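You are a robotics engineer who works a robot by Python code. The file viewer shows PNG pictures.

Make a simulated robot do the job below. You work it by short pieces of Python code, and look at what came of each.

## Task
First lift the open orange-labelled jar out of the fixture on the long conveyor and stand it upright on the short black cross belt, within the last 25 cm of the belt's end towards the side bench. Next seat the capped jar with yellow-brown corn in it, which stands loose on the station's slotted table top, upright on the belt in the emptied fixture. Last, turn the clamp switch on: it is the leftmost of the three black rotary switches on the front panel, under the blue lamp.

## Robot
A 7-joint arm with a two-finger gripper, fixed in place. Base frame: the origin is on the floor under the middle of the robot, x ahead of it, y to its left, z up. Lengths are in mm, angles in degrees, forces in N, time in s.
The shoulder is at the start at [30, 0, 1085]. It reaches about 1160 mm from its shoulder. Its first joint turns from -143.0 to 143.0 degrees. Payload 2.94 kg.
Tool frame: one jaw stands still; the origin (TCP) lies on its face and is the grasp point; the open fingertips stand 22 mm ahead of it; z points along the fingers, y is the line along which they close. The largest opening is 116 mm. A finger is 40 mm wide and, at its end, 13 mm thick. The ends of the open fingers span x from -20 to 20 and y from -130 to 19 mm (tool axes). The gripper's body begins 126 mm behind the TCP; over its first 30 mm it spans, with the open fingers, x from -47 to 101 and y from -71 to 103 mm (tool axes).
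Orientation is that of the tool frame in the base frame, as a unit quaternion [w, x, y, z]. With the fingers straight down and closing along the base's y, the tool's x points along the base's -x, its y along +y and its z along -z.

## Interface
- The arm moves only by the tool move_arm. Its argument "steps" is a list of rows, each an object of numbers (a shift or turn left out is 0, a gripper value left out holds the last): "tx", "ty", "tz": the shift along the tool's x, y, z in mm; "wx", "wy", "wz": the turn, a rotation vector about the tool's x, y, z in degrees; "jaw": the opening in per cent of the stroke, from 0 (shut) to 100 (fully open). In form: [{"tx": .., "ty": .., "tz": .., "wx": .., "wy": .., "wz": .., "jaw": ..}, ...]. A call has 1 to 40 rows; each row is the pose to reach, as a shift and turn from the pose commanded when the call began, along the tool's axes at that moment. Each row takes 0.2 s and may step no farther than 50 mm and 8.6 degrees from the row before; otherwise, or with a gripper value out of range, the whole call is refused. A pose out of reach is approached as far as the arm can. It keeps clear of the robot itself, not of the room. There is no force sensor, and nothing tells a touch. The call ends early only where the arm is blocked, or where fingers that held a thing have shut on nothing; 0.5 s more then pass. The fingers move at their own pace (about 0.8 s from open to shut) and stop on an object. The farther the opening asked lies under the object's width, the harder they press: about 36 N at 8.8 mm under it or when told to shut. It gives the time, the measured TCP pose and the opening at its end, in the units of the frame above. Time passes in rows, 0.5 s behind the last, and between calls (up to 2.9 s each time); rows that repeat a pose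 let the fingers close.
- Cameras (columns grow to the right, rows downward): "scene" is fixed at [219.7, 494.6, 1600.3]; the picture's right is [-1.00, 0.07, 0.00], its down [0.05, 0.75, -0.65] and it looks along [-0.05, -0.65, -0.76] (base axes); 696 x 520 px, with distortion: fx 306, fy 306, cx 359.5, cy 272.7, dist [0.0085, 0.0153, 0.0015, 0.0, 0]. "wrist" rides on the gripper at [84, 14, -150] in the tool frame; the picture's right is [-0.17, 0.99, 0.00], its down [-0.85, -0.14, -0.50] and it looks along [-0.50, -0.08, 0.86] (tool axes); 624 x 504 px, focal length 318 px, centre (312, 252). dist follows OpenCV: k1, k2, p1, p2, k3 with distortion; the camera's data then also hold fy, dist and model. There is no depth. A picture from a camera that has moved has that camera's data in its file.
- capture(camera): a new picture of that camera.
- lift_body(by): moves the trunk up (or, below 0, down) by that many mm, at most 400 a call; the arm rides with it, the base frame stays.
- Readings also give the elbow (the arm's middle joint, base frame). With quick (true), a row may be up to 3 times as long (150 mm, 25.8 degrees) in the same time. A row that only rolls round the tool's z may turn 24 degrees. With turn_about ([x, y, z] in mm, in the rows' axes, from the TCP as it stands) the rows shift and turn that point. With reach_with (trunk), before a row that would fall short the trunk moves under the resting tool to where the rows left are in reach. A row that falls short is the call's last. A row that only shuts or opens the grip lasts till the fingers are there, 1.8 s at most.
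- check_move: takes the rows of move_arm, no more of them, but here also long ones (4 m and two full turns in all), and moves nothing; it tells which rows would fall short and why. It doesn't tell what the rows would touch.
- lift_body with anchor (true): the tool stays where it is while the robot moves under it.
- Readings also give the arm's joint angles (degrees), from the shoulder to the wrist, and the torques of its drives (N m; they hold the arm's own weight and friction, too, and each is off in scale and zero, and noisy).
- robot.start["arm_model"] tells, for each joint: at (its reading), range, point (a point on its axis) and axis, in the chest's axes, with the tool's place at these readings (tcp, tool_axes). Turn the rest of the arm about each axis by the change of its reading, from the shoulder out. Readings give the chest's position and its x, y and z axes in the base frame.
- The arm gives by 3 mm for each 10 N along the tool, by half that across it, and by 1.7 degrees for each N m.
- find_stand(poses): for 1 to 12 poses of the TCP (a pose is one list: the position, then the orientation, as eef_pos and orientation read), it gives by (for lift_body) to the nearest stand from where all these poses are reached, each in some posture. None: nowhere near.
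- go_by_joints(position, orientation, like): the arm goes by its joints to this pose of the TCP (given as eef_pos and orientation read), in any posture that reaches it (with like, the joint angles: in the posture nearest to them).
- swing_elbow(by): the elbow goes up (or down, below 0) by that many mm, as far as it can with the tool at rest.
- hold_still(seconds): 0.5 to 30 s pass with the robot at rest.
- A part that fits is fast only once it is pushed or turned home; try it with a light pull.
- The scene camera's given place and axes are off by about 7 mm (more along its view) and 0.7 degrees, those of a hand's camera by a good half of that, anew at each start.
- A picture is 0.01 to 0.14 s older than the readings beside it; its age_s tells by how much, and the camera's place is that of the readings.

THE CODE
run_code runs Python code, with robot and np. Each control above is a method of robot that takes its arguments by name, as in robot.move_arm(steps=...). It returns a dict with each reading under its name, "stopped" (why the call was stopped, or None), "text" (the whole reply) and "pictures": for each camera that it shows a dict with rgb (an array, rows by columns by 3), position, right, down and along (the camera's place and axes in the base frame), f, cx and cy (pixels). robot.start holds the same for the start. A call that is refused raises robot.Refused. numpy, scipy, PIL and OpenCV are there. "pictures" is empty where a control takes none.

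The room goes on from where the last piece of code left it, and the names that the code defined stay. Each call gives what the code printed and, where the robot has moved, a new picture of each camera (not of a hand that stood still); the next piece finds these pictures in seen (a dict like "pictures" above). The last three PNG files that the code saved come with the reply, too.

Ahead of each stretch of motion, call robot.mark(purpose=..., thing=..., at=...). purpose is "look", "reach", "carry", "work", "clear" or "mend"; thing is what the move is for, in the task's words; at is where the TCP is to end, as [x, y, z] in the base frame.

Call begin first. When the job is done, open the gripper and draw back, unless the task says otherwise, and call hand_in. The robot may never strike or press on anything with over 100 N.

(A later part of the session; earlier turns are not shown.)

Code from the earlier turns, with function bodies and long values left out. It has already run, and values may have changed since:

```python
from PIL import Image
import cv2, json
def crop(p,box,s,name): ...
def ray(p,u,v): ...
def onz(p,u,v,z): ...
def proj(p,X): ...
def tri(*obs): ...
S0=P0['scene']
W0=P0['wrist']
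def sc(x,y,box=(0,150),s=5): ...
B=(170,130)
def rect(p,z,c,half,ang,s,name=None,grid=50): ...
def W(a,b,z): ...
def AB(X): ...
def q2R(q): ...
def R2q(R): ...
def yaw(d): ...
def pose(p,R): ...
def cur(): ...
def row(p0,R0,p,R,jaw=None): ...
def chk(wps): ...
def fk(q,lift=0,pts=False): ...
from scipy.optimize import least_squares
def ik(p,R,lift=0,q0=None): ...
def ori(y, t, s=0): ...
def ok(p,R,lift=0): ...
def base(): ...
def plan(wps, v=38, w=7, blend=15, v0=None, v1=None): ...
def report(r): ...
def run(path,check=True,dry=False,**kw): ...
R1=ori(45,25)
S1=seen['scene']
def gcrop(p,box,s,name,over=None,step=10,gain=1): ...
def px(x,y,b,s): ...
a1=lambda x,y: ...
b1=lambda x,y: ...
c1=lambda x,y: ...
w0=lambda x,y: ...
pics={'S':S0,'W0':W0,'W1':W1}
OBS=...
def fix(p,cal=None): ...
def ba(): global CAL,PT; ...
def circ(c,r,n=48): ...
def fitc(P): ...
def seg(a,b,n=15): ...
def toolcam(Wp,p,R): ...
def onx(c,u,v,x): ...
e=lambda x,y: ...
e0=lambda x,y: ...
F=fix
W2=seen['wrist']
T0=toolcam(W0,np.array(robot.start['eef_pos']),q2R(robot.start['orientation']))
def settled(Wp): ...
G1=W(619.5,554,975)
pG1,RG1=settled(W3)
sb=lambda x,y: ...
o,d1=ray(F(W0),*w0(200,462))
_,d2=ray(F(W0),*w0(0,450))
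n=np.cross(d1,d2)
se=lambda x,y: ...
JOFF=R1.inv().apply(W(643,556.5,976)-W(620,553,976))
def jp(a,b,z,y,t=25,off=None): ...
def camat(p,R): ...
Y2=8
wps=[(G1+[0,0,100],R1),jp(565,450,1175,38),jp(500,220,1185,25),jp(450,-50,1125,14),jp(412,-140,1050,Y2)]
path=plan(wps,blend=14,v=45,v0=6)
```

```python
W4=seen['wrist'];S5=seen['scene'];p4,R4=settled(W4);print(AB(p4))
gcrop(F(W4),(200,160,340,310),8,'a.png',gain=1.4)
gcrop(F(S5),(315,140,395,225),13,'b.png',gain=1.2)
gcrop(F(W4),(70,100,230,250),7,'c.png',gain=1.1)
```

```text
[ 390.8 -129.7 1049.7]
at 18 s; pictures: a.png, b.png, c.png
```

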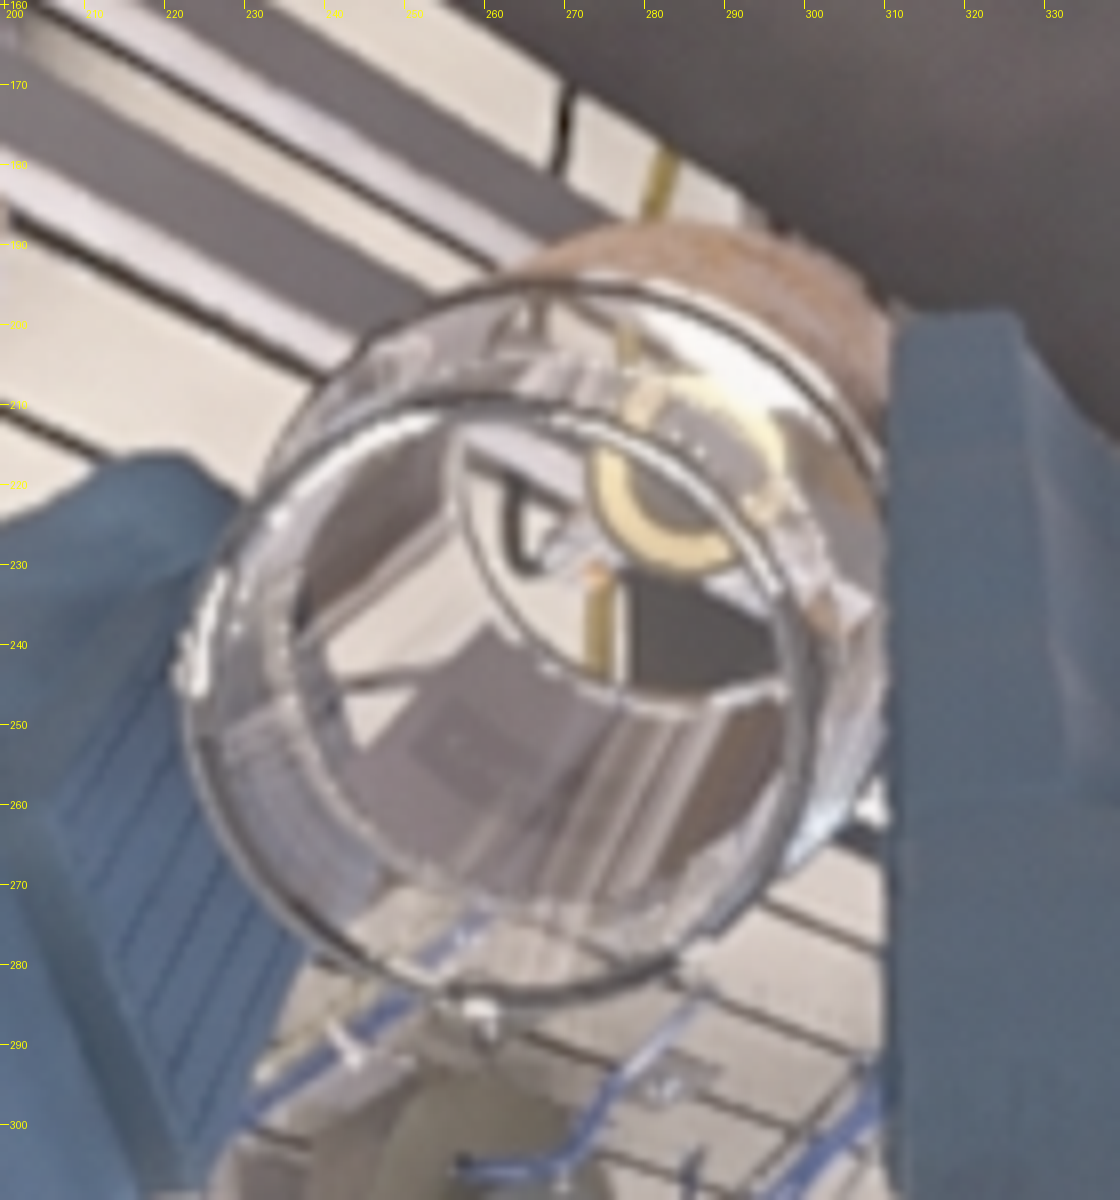

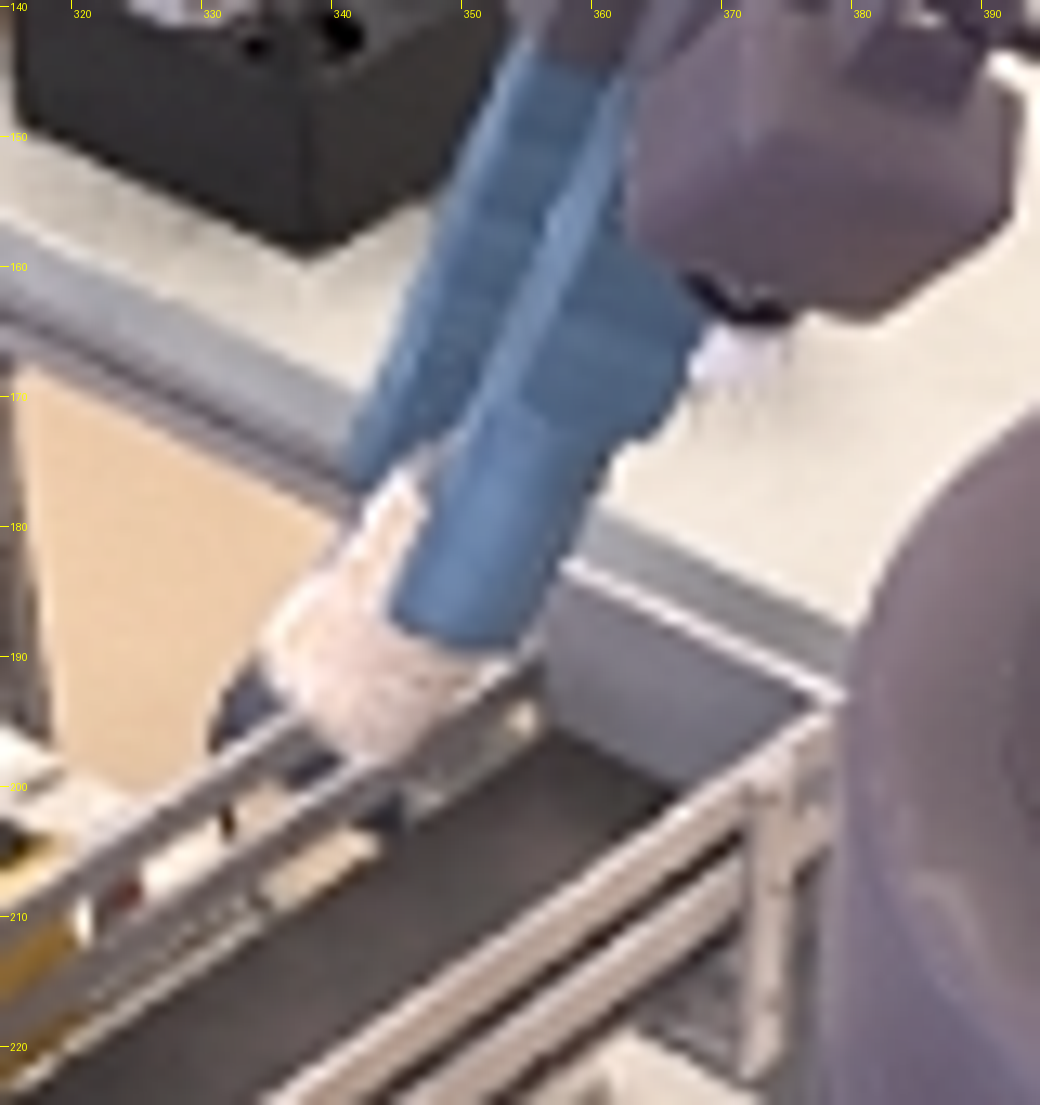

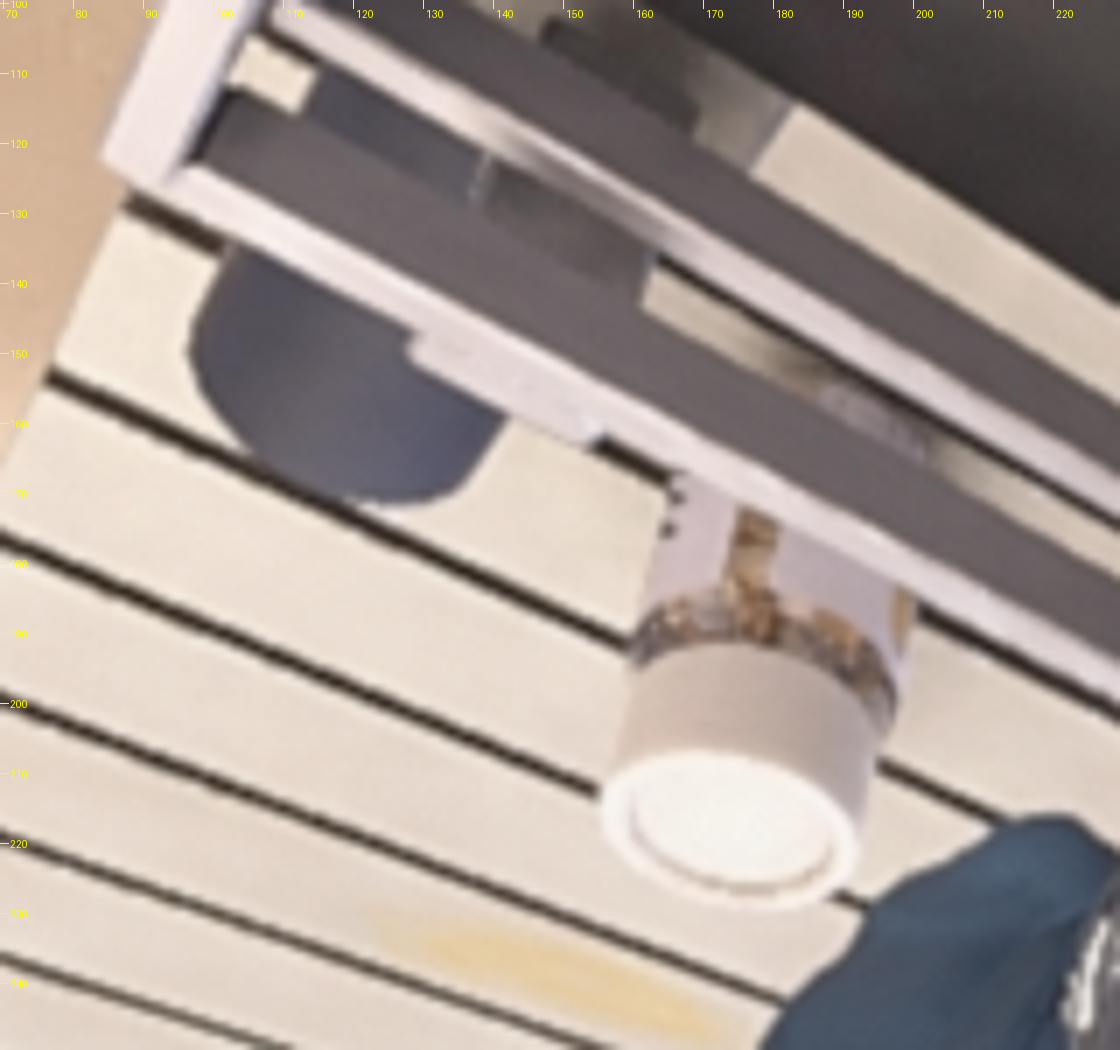

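```python
a4=lambda x,y:px(x,y,(200,160),8)
TCF=F(T0)
def ring(c,ax,r,n=120):
    ax=ax/np.linalg.norm(ax);u=np.cross(ax,[0,1,0.01]);u/=np.linalg.norm(u);v=np.cross(ax,u);t=np.linspace(0,2*np.pi,n,endpoint=False)
    return c+r*(np.outer(np.cos(t),u)+np.outer(np.sin(t),v))
def rres(cam,pts,c,ax,r):
    out=[]
    for uv in pts:
        o,d=ray(cam,*uv);X=o+d*((c-o)@ax)/(d@ax);out.append(np.linalg.norm(X-c)-r)
    return np.array(out)
rim4=[a4(*x) for x in [(183,700),(215,560),(300,455),(400,408),(510,398),(640,430),(750,520),(812,660),(810,800),(750,910),(650,980),(520,1005),(380,975),(260,890),(200,790)]]
sh4=[a4(*x) for x in [(265,470),(340,370),(450,302),(580,280),(700,305),(800,375),(880,480),(860,790),(790,870)]]
bot4=[a4(*x) for x in [(450,480),(475,590),(560,675),(680,712),(770,695)]]
bo4=[a4(*x) for x in [(580,237),(680,220),(780,238),(860,285)]]
def axis(x): return np.array([-np.sin(np.radians(x[3])),np.tan(np.radians(x[4])),np.cos(np.radians(x[3]))])*np.cos(np.radians(x[4]))
def f(x):
    c=x[:3];ax=axis(x)
    return np.r_[rres(TCF,rim4,c,ax,18.3),rres(TCF,sh4,c+ax*24,ax,23.3),rres(TCF,bot4,c+ax*(x[5]-2),ax,22)*.5,rres(TCF,bo4,c+ax*(x[5]-2),ax,23.3),(proj(TCF,c+ax*(x[5]-2))-a4(685,475))*.7,(x[5]-89)*.3]
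s=least_squares(f,[5,-20,-20,10,0,89]);print(s.x.round(1),s.fun.round(1));JX=s.x
c=JX[:3];ax=axis(JX);print('bottom tool',c+ax*89,'axis world',AB(R4.apply(ax)*100),'bottom',AB(p4+R4.apply(c+ax*89)))
print('at grasp: rim',RG1.inv().apply(W(639.5,556.5,999)-pG1),'axis',RG1.inv().apply([0,0,-1]))
ovj=[(p4+R4.apply(ring(c+ax*h,ax,r_,40)),col) for h,r_,col in [(0,18.3,'red'),(24,23.3,'cyan'),(89,23.3,'lime')]]
gcrop(F(S5),(315,140,395,225),13,'b.png',ovj,gain=1.2)
d=np.abs(cv2.GaussianBlur(S5['rgb'].astype(float)/S5['rgb'][400:].mean()-S1['rgb'].astype(float)/S1['rgb'][400:].mean(),(0,0),.8)).max(2)
Image.fromarray(np.clip(d*500,0,255).astype(np.uint8)).resize((1392,1040)).save('a.png')
gcrop(F(W4),(370,180,600,450),5,'c.png',gain=1.2)
```

```text
[ 12.4 -18.7 -22.   15.6   0.1  89.2] [ 0.5  0.3  0.3  0.2  0.1  0.4  0.4  0.2  0.4  0.4  0.1 -0.1 -0.1  0.3
  0.5 -0.7 -0.8 -0.6 -0.3  0.  -0.2 -0.1 -0.7 -0.7 -0.1  0.3  0.2  0.1
 -0.1  0.1 -0.2  0.   0.4  0.   0.2  0.1]
bottom tool [-11.53699887 -18.56441111  63.76293392] axis world [ 38.8  52.2 -76. ] bottom [ 428.  -110.9  996.7]
at grasp: rim [-12.65437106 -19.31118978 -18.39640814] axis [0.42757506 0.00597389 0.90396011]
at 18 s; pictures: b.png, a.png, c.png
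```

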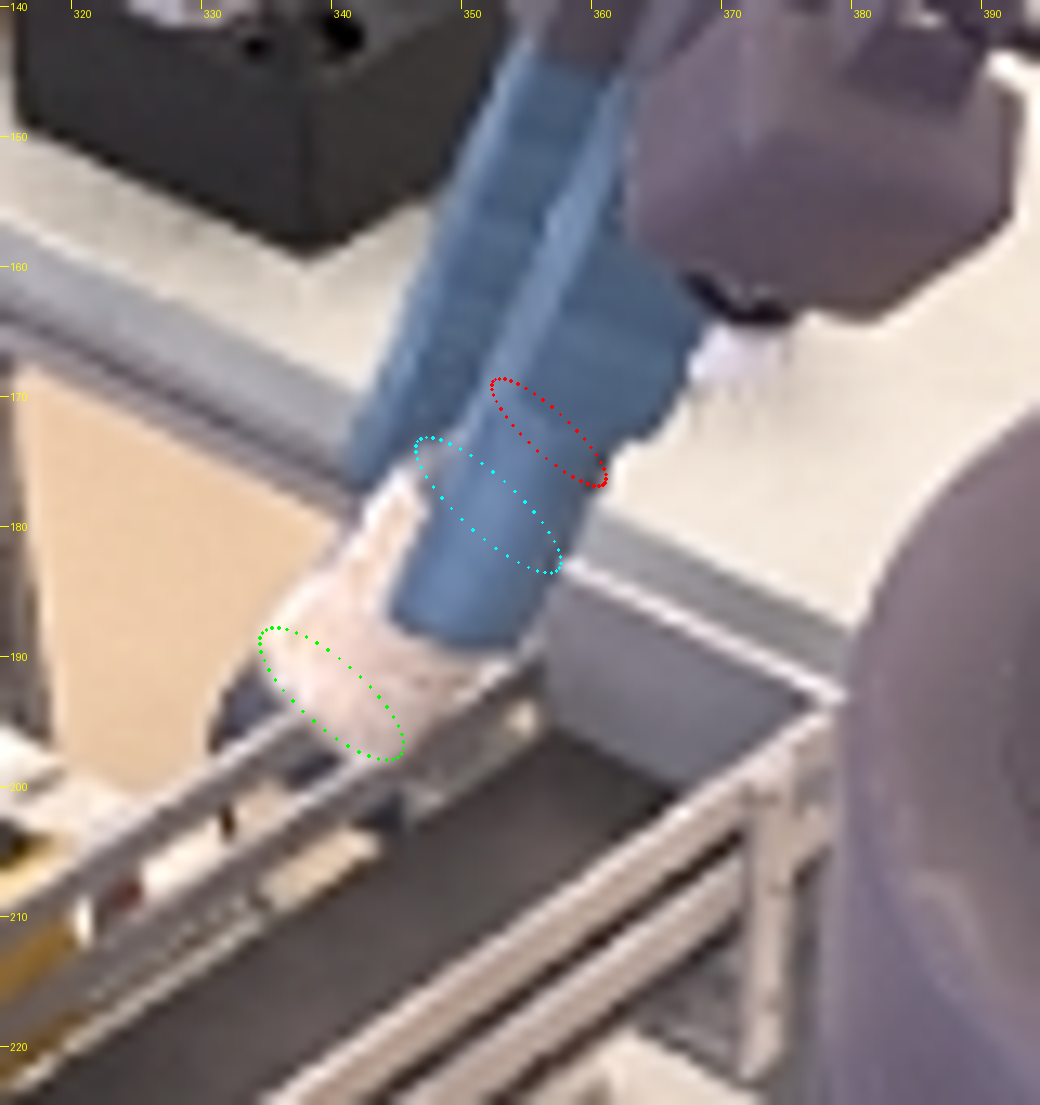

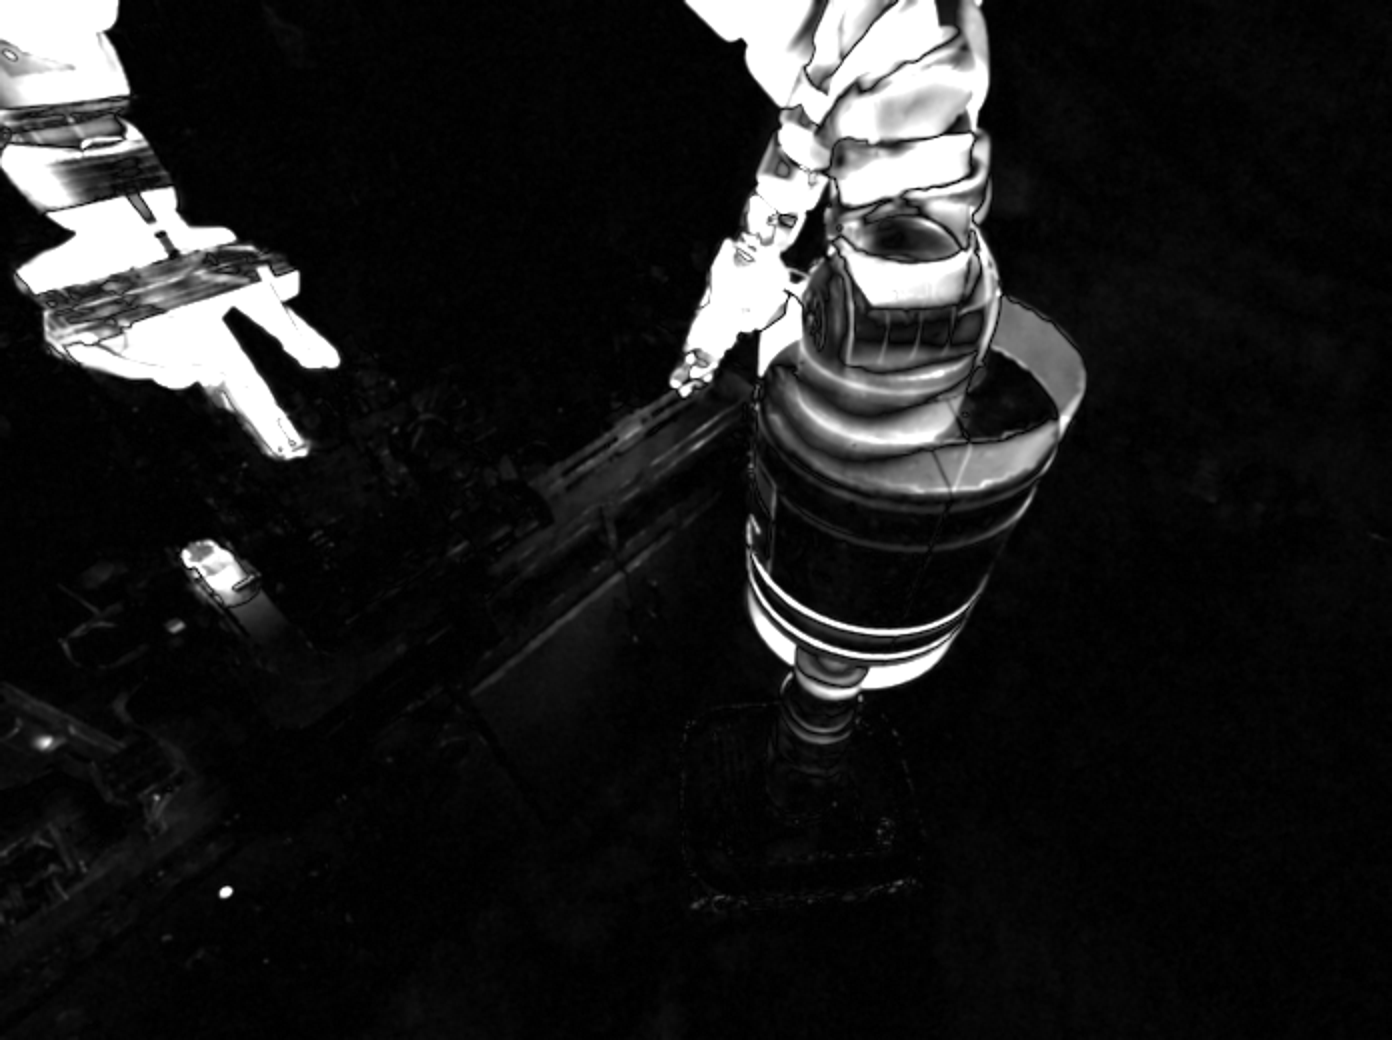

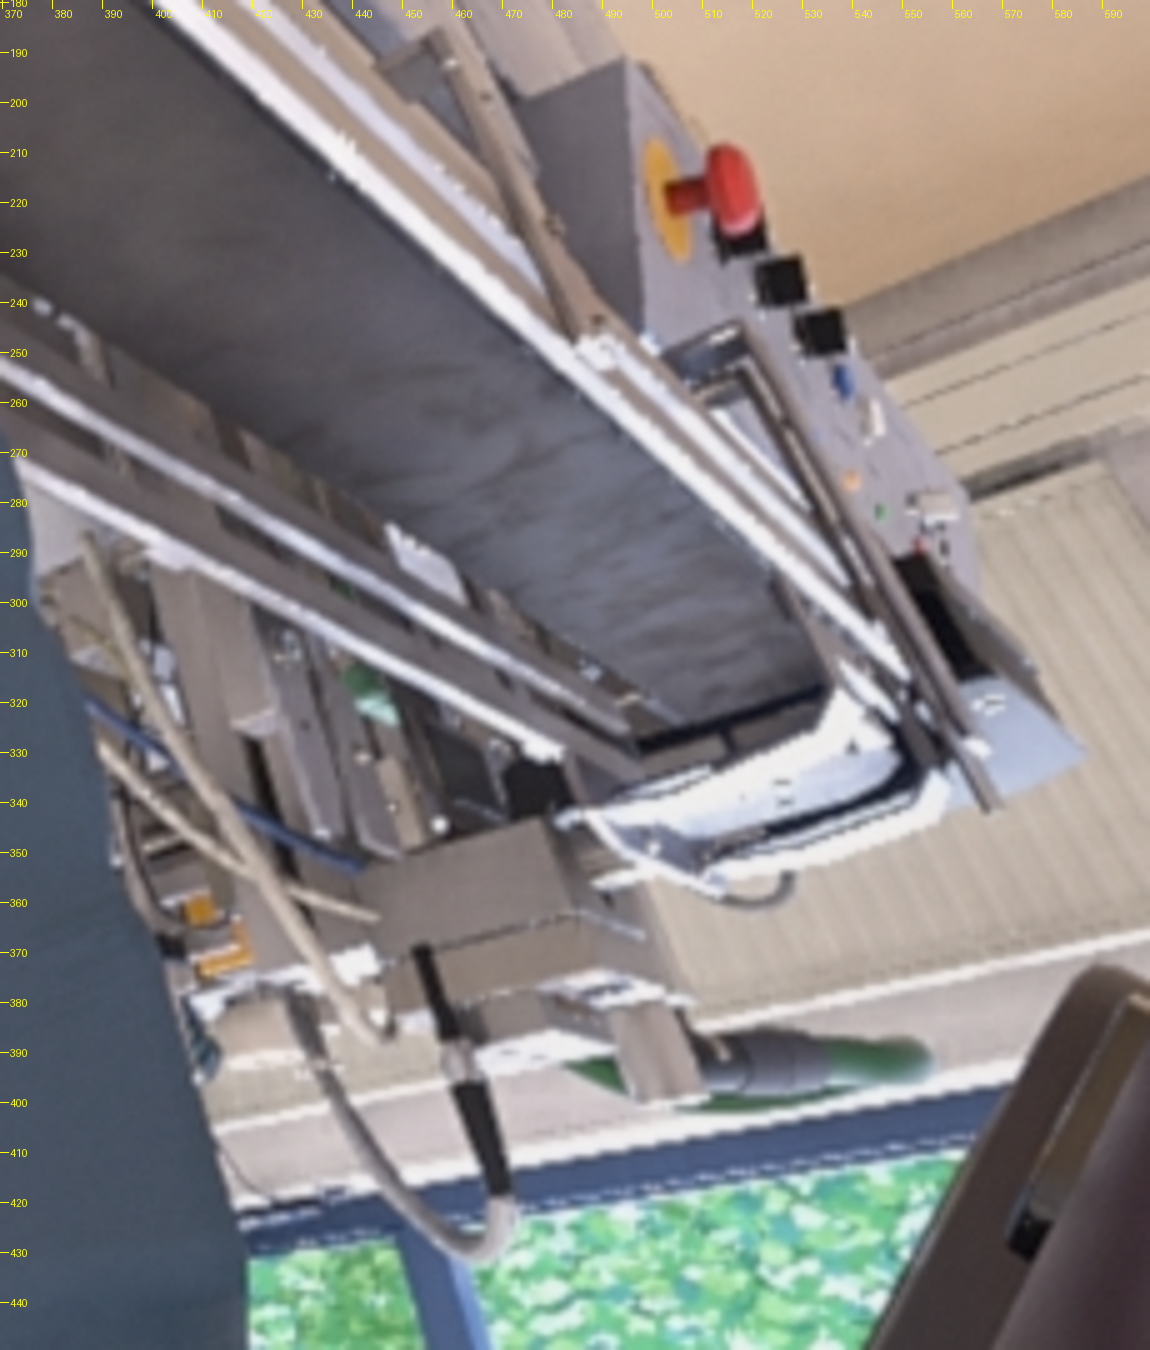

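```python
c4=lambda x,y:px(x,y,(70,100),7);d4=lambda x,y:px(x,y,(370,180),5);a2=lambda x,y:px(x,y,(160,100),6);b2=lambda x,y:px(x,y,(450,90),6);b5=lambda x,y:px(x,y,(315,140),13)
pics.update(W2=W2,W4=W4)
OBS['s4']['W2']=b2(228,157);OBS['s2']['W2']=b2(423,757);OBS['blkA']['W2']=a2(342,529);OBS['blkB']['W2']=a2(684,470);OBS['blkC']['W2']=a2(155,162);OBS['led2']['W2']=a2(385,1020);OBS['plA']['W2']=a2(695,1003)
OBS['lamp']['W4']=d4(851,480);OBS['green']['W4']=d4(880,511)
OBS['estop']={'S':sc(1137,177,(0,340)),'W4':d4(740,188)}
OBS['bluebtn']={'S':sc(647,582,(0,340)),'W4':d4(843,380),'W0':w0(961,344)}
OBS['whitebtn']={'S':sc(508,702,(0,340)),'W4':d4(877,416),'W0':w0(995,374)}
OBS['corn']={'S':se(340,310),'W4':c4(730,828)}
OBS['railend']={'S':se(845,130),'W4':c4(100,160)}
OBS['tabcorner']={'S':sb(452,178),'W4':(17,283.5)}
ba()
for k in PT:print(k,AB(PT[k]),[float(np.linalg.norm(proj(F(pics[c_]),PT[k])-uv).round(1)) for c_,uv in OBS[k].items()])
X,er=tri((F(S0),*sb(235,385)),(F(W4),*d4(485,1250)),(F(W0),*w0(187,160)));print('cable',AB(X),er)
X,er=tri((F(S0),*sc(792,465,(0,340))),(F(W4),*d4(822,330)));print('knob',AB(X),er)
for z in (900,905,910,915): print(z,'far belt edge',AB(onz(F(W4),*c4(790,105),z)),AB(onz(F(W4),*a4(570,85),z)),'scene',AB(onz(F(S0),*se(50,835),z)),AB(onz(F(S5),*b5(380,850),z)),'corner',AB(onz(F(W4),123,75,z)),AB(onz(F(S0),*se(850,288),z)))
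rect(F(W4),961,W(450,-100,0),200,-45,3,'a.png');rect(F(S0),961,W(450,-100,0),200,-45,3,'b.png')
gcrop(F(W4),(80,0,300,140),5,'c.png',gain=1.8)
```

```text
cal [ 2.94  1.17 -5.65 -0.09 -0.06 -0.21  1.38  2.67 -0.35 -0.03  0.13  0.07] rms 0.6472244136345507
s1 [343.9 465.4 964.9] [0.3, 0.4]
s2 [467.9 598.5 965.9] [0.3, 0.7, 0.1, 0.2]
s3 [477.  469.  968.4] [0.1, 0.2, 0.1]
s4 [515.2 513.4 968.2] [0.2, 0.1, 0.6, 0.4]
cap1 [998.1 559.9 995.7] [0.4, 0.8]
blkA [652.5 528.8 968.5] [0.1, 0.7, 0.5, 0.4]
blkB [621.3 529.4 967.6] [0.3, 0.3, 0.3]
blkC [652.3 492.6 967.1] [0.7, 1.6, 1.0, 1.1]
led1 [595.8 627.  953.3] [0.5, 0.8]
led2 [688.5 627.7 954.2] [0.2, 0.5, 0.3]
lab1 [628.5 615.8 956. ] [0.2, 0.2]
lab2 [721.9 616.3 955.7] [0.5, 0.6]
plA [642.9 625.9 960.2] [0.2, 2.6, 1.5]
plB [680.6 627.1 959.8] [0.4, 0.5]
lamp [370.1 766.3 751.9] [0.2, 0.8, 0.8]
green [370.1 827.5 750.4] [0.3, 1.0, 0.7]
red [368.2 914.1 751.2] [0.2, 0.6]
estop [332.2 488.7 721.5] [0.1, 0.2]
bluebtn [350.7 766.4 697.3] [0.4, 0.7, 2.2]
whitebtn [350.  828.1 695.6] [0.0, 0.4, 0.3]
corn [ 611.3 -129.7  881.7] [0.1, 0.1]
railend [ 467.1 -240.2  963.7] [0.1, 0.0]
tabcorner [1128.3 -243.5  776. ] [0.0, 0.0]
cable [ 493.5  263.8 1117.9] [3.0, 2.9, 4.9]
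knob [345.1 693.9 699.1] [1.6, 1.6]
900 far belt edge [ 465.3 -187.9  900. ] [463.7 -96.2 900. ] scene [462.9 122.9 900. ] [ 464.1 -165.4  900. ] corner [ 464.5 -234.3  900. ] [ 465.8 -241.4  900. ]
905 far belt edge [ 462.  -188.7  905. ] [460.4 -98.8 905. ] scene [458.2 125.6 905. ] [ 459.4 -160.7  905. ] corner [ 461.2 -234.2  905. ] [ 461.1 -236.1  905. ]
910 far belt edge [ 458.6 -189.5  910. ] [ 457.1 -101.5  910. ] scene [453.5 128.4 910. ] [ 454.7 -155.9  910. ] corner [ 457.9 -234.1  910. ] [ 456.4 -230.8  910. ]
915 far belt edge [ 455.3 -190.3  915. ] [ 453.8 -104.1  915. ] scene [448.8 131.1 915. ] [ 449.9 -151.1  915. ] corner [ 454.5 -234.   915. ] [ 451.6 -225.4  915. ]
at 18 s; pictures: a.png, b.png, c.png
```

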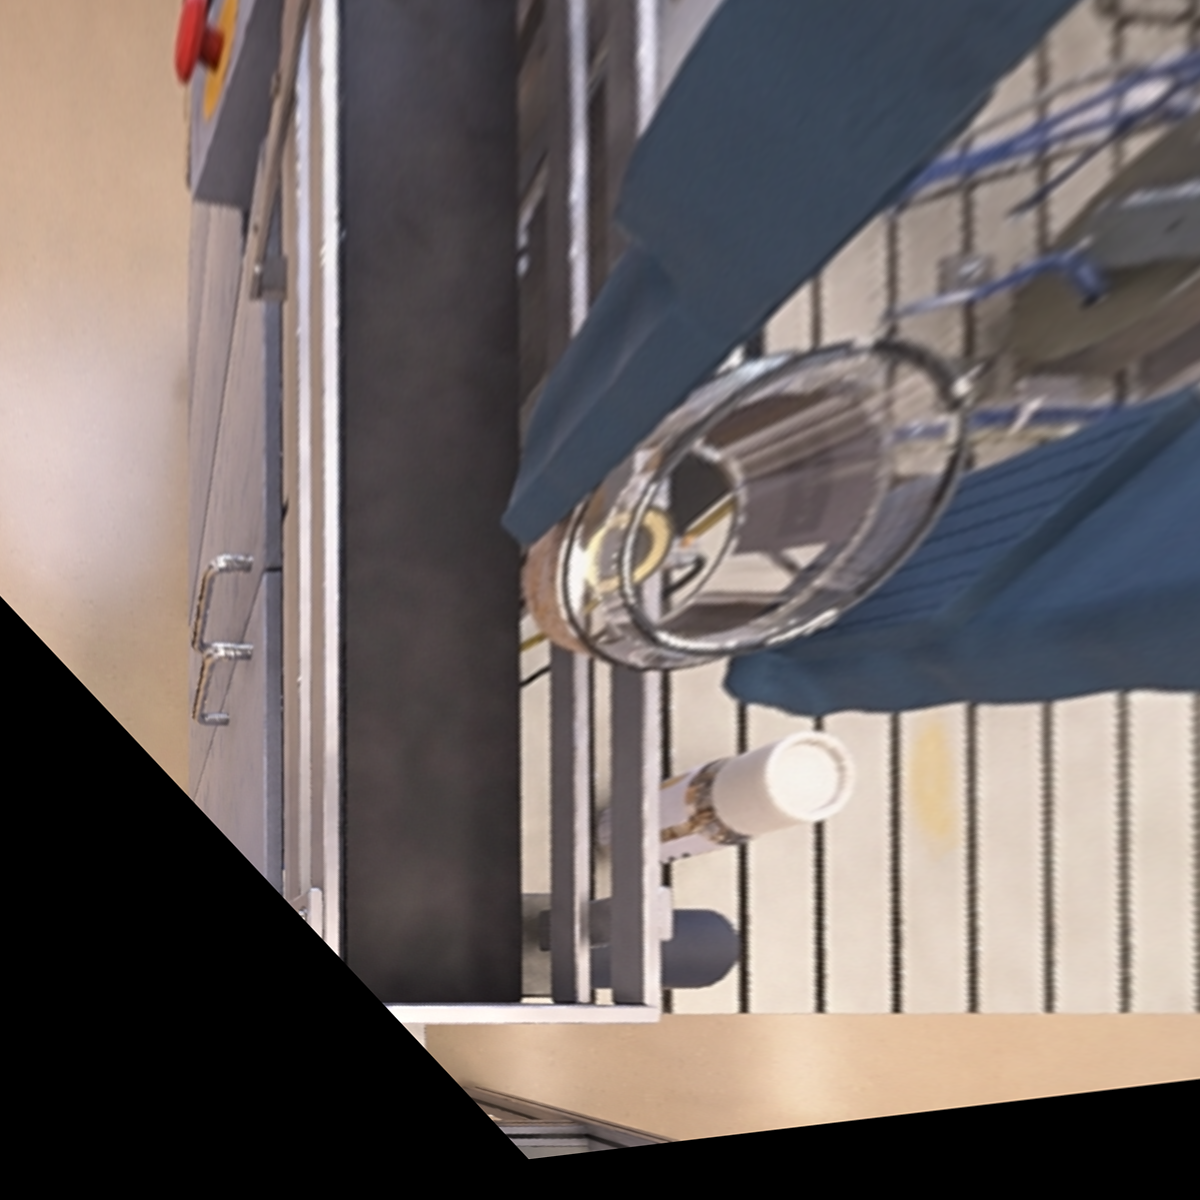

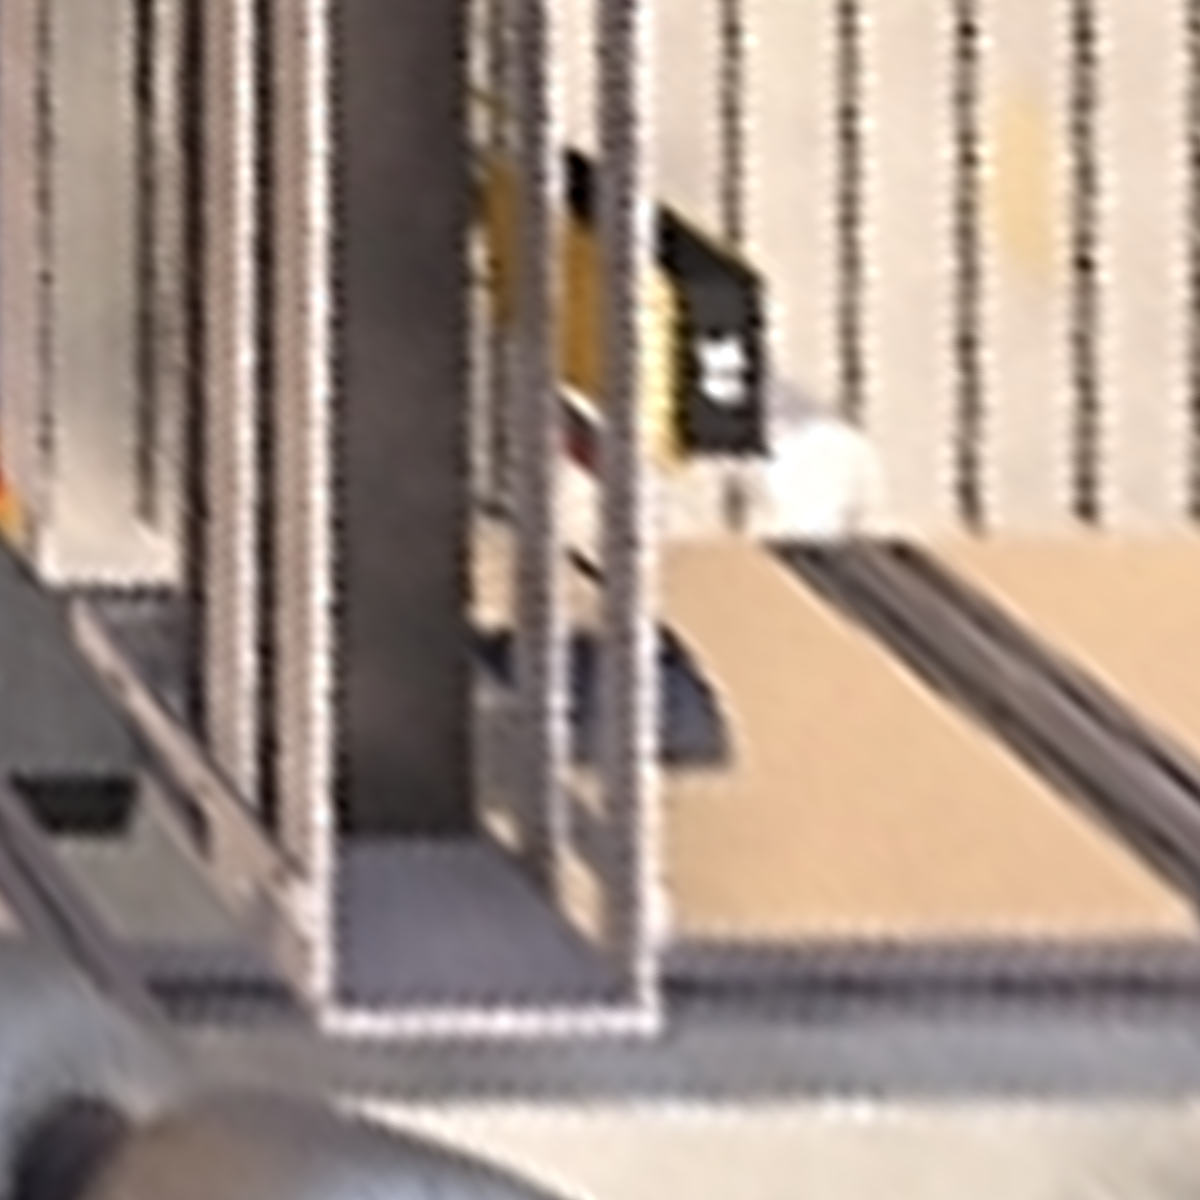

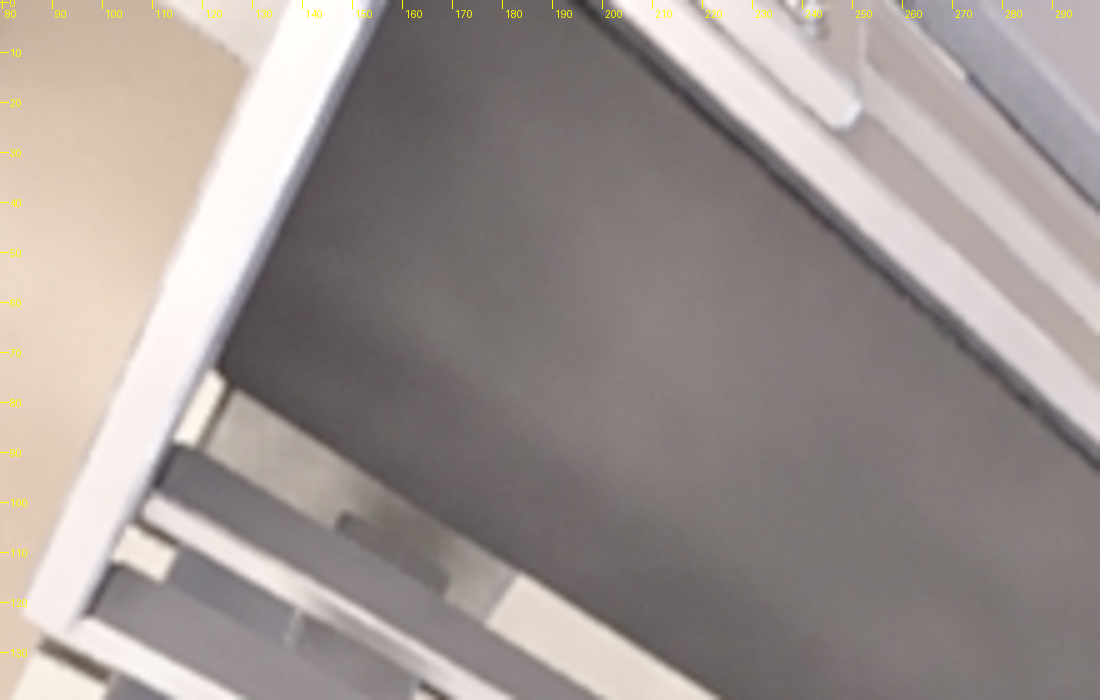

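```python
BOT=np.array([-11.5,-20,63.8])
Y3=-25;T3=-15.6
robot.mark(purpose='mend',thing='open orange-labelled jar',at=jp(417,-125,906,Y3,T3,BOT)[0].tolist())
path=plan([jp(417,-125,985,Y3,T3,BOT),jp(417,-125,912,Y3,T3,BOT)],blend=12,v1=6)
print(np.array([AB(x[0]+x[1].apply(BOT)) for x in path]))
r=run(path)
```

```text
[[ 430.1 -111.7  996.2]
 [ 430.2 -113.   994.2]
 [ 429.9 -115.   991.5]
 [ 429.  -117.3  988.8]
 [ 427.6 -119.5  986.7]
 [ 425.6 -121.4  985.2]
 [ 423.3 -123.   984.4]
 [ 420.5 -124.2  984.3]
 [ 418.  -124.8  983.3]
 [ 417.  -125.   966.8]
 [ 417.  -125.   945.2]
 [ 417.  -125.   928.7]
 [ 417.  -125.   917.6]
 [ 417.  -125.   912. ]]
14 rows
CHECK every row is in reach
clock: 21.5
eef_pos: [219.0, -365.6, 976.6]
orientation: [-0.13, 0.213, 0.968, 0.029]
width: 45.1
joint angles: [77.1, 18.4, -26.8, 24.0, 40.5, 13.6, -44.5]
joint torques: [0.06, -18.19, 3.11, -1.32, -0.3, 0.24, 0.01]
elbow: [294.3, -295.3, 1474.2]
joints allow a turn about the tool's z of: [210.0, -160.0]
trunk travel left (down, up): [-422.0, 68.0]
chest position: [1.6, -2.9, 1330.9]
chest axes: [[1.0, 0.0002, -0.0011], [-0.0002, 1.0, 0.0018], [0.0011, -0.0018, 1.0]]
TCP ab [ 413.4 -103.7  976.6] stopped None
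err [-2.5  0.5  0.1] [-0.08 -0.28  0.17]
at 21 s; pictures: scene, wrist
```

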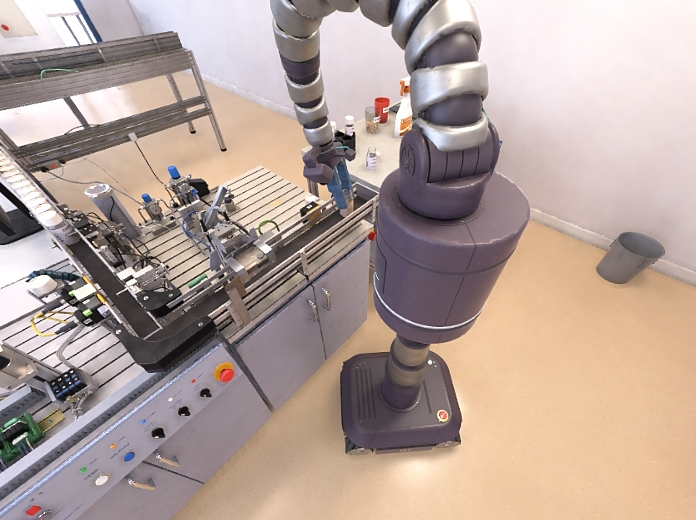

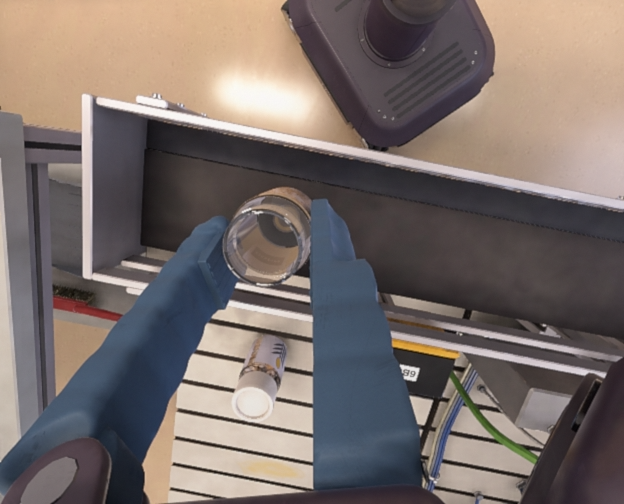

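```python
W5=seen['wrist'];S6=seen['scene'];p5,R5=settled(W5);print(AB(p5),AB(R5.apply(ax)*100),AB(p5+R5.apply(c+ax*89)))
ovj=[(p5+R5.apply(ring(c+ax*h,ax,r_,40)),col) for h,r_,col in [(0,18.3,'red'),(24,23.3,'cyan'),(89,23.3,'lime')]]
gcrop(F(S6),(320,175,385,235),16,'b.png',ovj,gain=1.3)
gcrop(F(W5),(70,80,340,320),5,'a.png',ovj+[(seg(W(461,-234,906),W(461,0,906),40),'yellow'),(seg(W(383,-234,906),W(383,0,906),40),'yellow'),(PT['railend'],'red')],gain=1.6)
gcrop(F(W5),(205,320,315,435),10,'c.png',[(PT['corn'],'red')],gain=1)
```

```text
[ 413.3 -104.2  977.7] [   0.5    0.1 -100. ] [ 414.4 -123.8  913.2]
at 21 s; pictures: b.png, a.png, c.png
```

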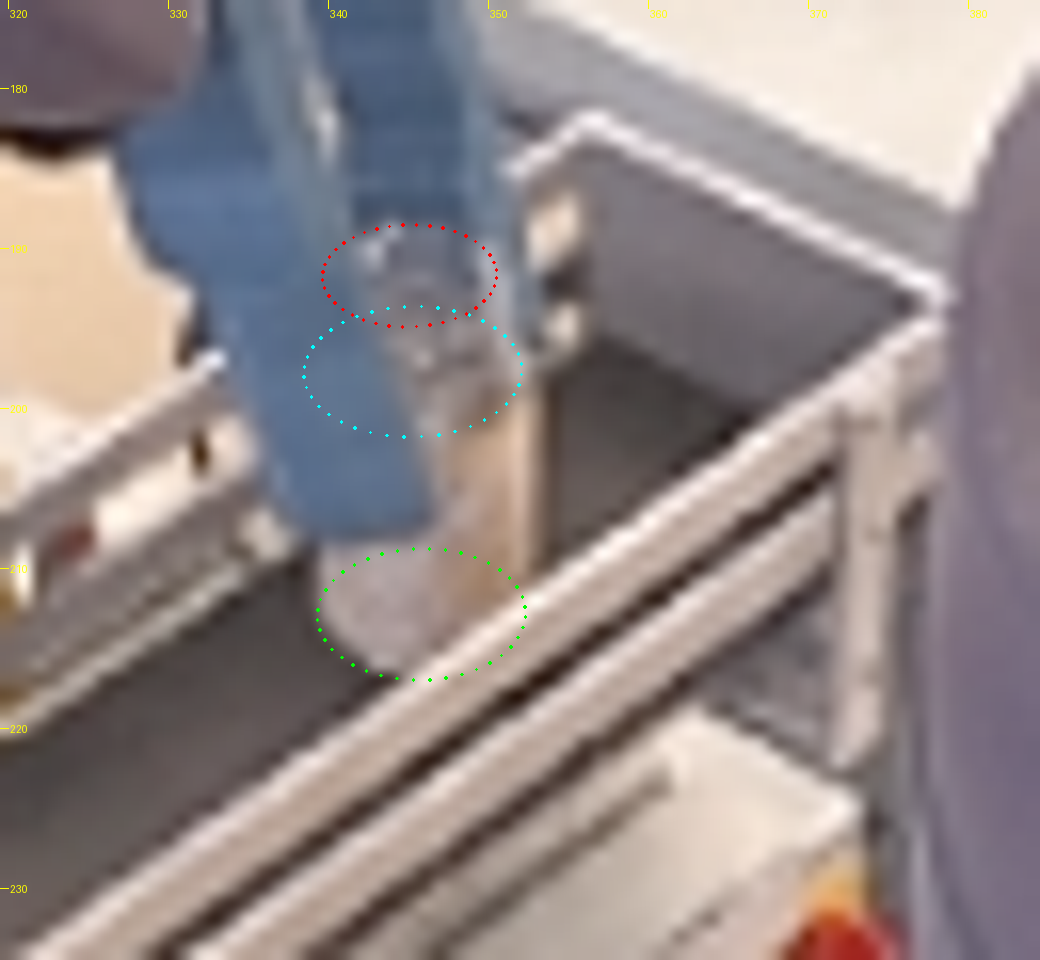

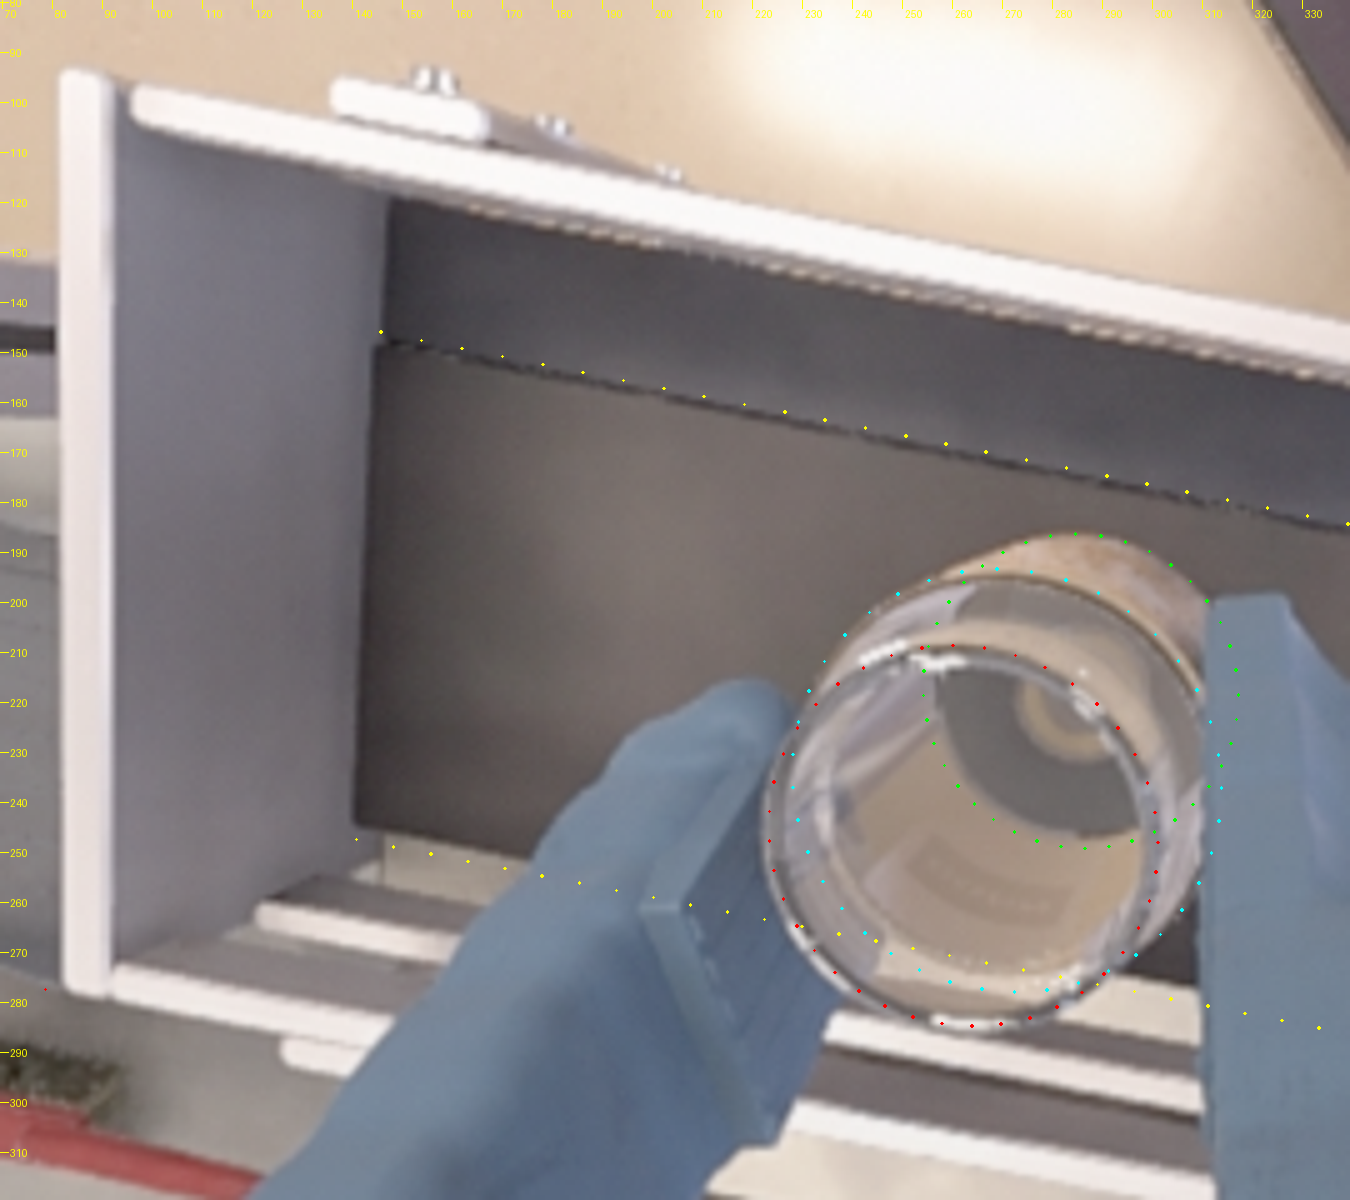

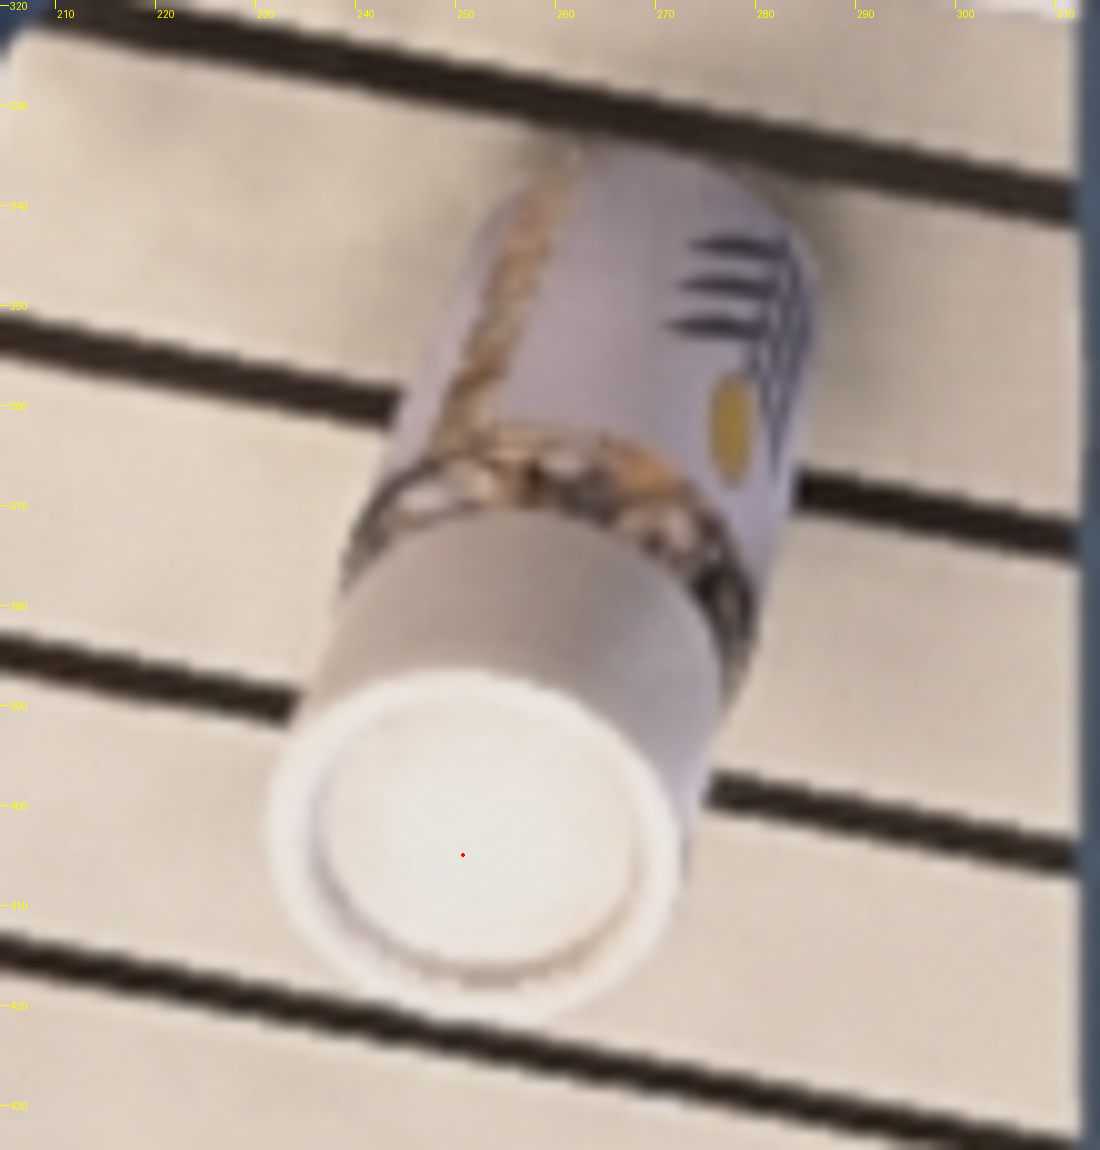

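```python
a5=lambda x,y:px(x,y,(70,80),5);c5=lambda x,y:px(x,y,(205,320),10);e4=lambda x,y:px(x,y,(80,0),5)
print('belt corner',*[AB(t[0]) for t in [tri((F(W5),*a5(355,822)),(F(W4),*e4(220,368)),(F(S0),*se(850,288))),tri((F(W5),*a5(355,822)),(F(W4),*e4(220,368)))]])
print('corn',AB(tri((F(W5),*c5(472,845)),(F(W4),*c4(730,828)),(F(S0),*se(340,310)))[0]))
robot.mark(purpose='carry',thing='open orange-labelled jar',at=jp(418,-125,905,Y3,T3,BOT)[0].tolist())
r=run(plan([jp(418,-125,905,Y3,T3,BOT)],v=4))
```

```text
belt corner [ 458.4 -234.   907. ] [ 458.3 -234.1  906.6]
corn [ 610.8 -129.4  881.9]
2 rows
CHECK every row is in reach
clock: 22.0
eef_pos: [219.6, -368.1, 973.1]
orientation: [-0.133, 0.214, 0.967, 0.028]
width: 45.1
joint angles: [78.0, 18.7, -27.3, 23.6, 39.5, 13.8, -43.0]
joint torques: [0.59, -10.64, 3.44, 1.31, -0.03, -1.5, -0.17]
elbow: [292.4, -296.2, 1468.4]
joints allow a turn about the tool's z of: [210.0, -160.0]
trunk travel left (down, up): [-422.0, 68.0]
chest position: [1.5, -2.8, 1330.9]
chest axes: [[1.0, 0.0, -0.0011], [0.0, 1.0, 0.0017], [0.0011, -0.0017, 1.0]]
TCP ab [ 415.6 -105.   973.1] stopped None
err [-1.3 -0.9  3.6] [-0.13  0.09  0.06]
at 22 s; pictures: scene, wrist
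```

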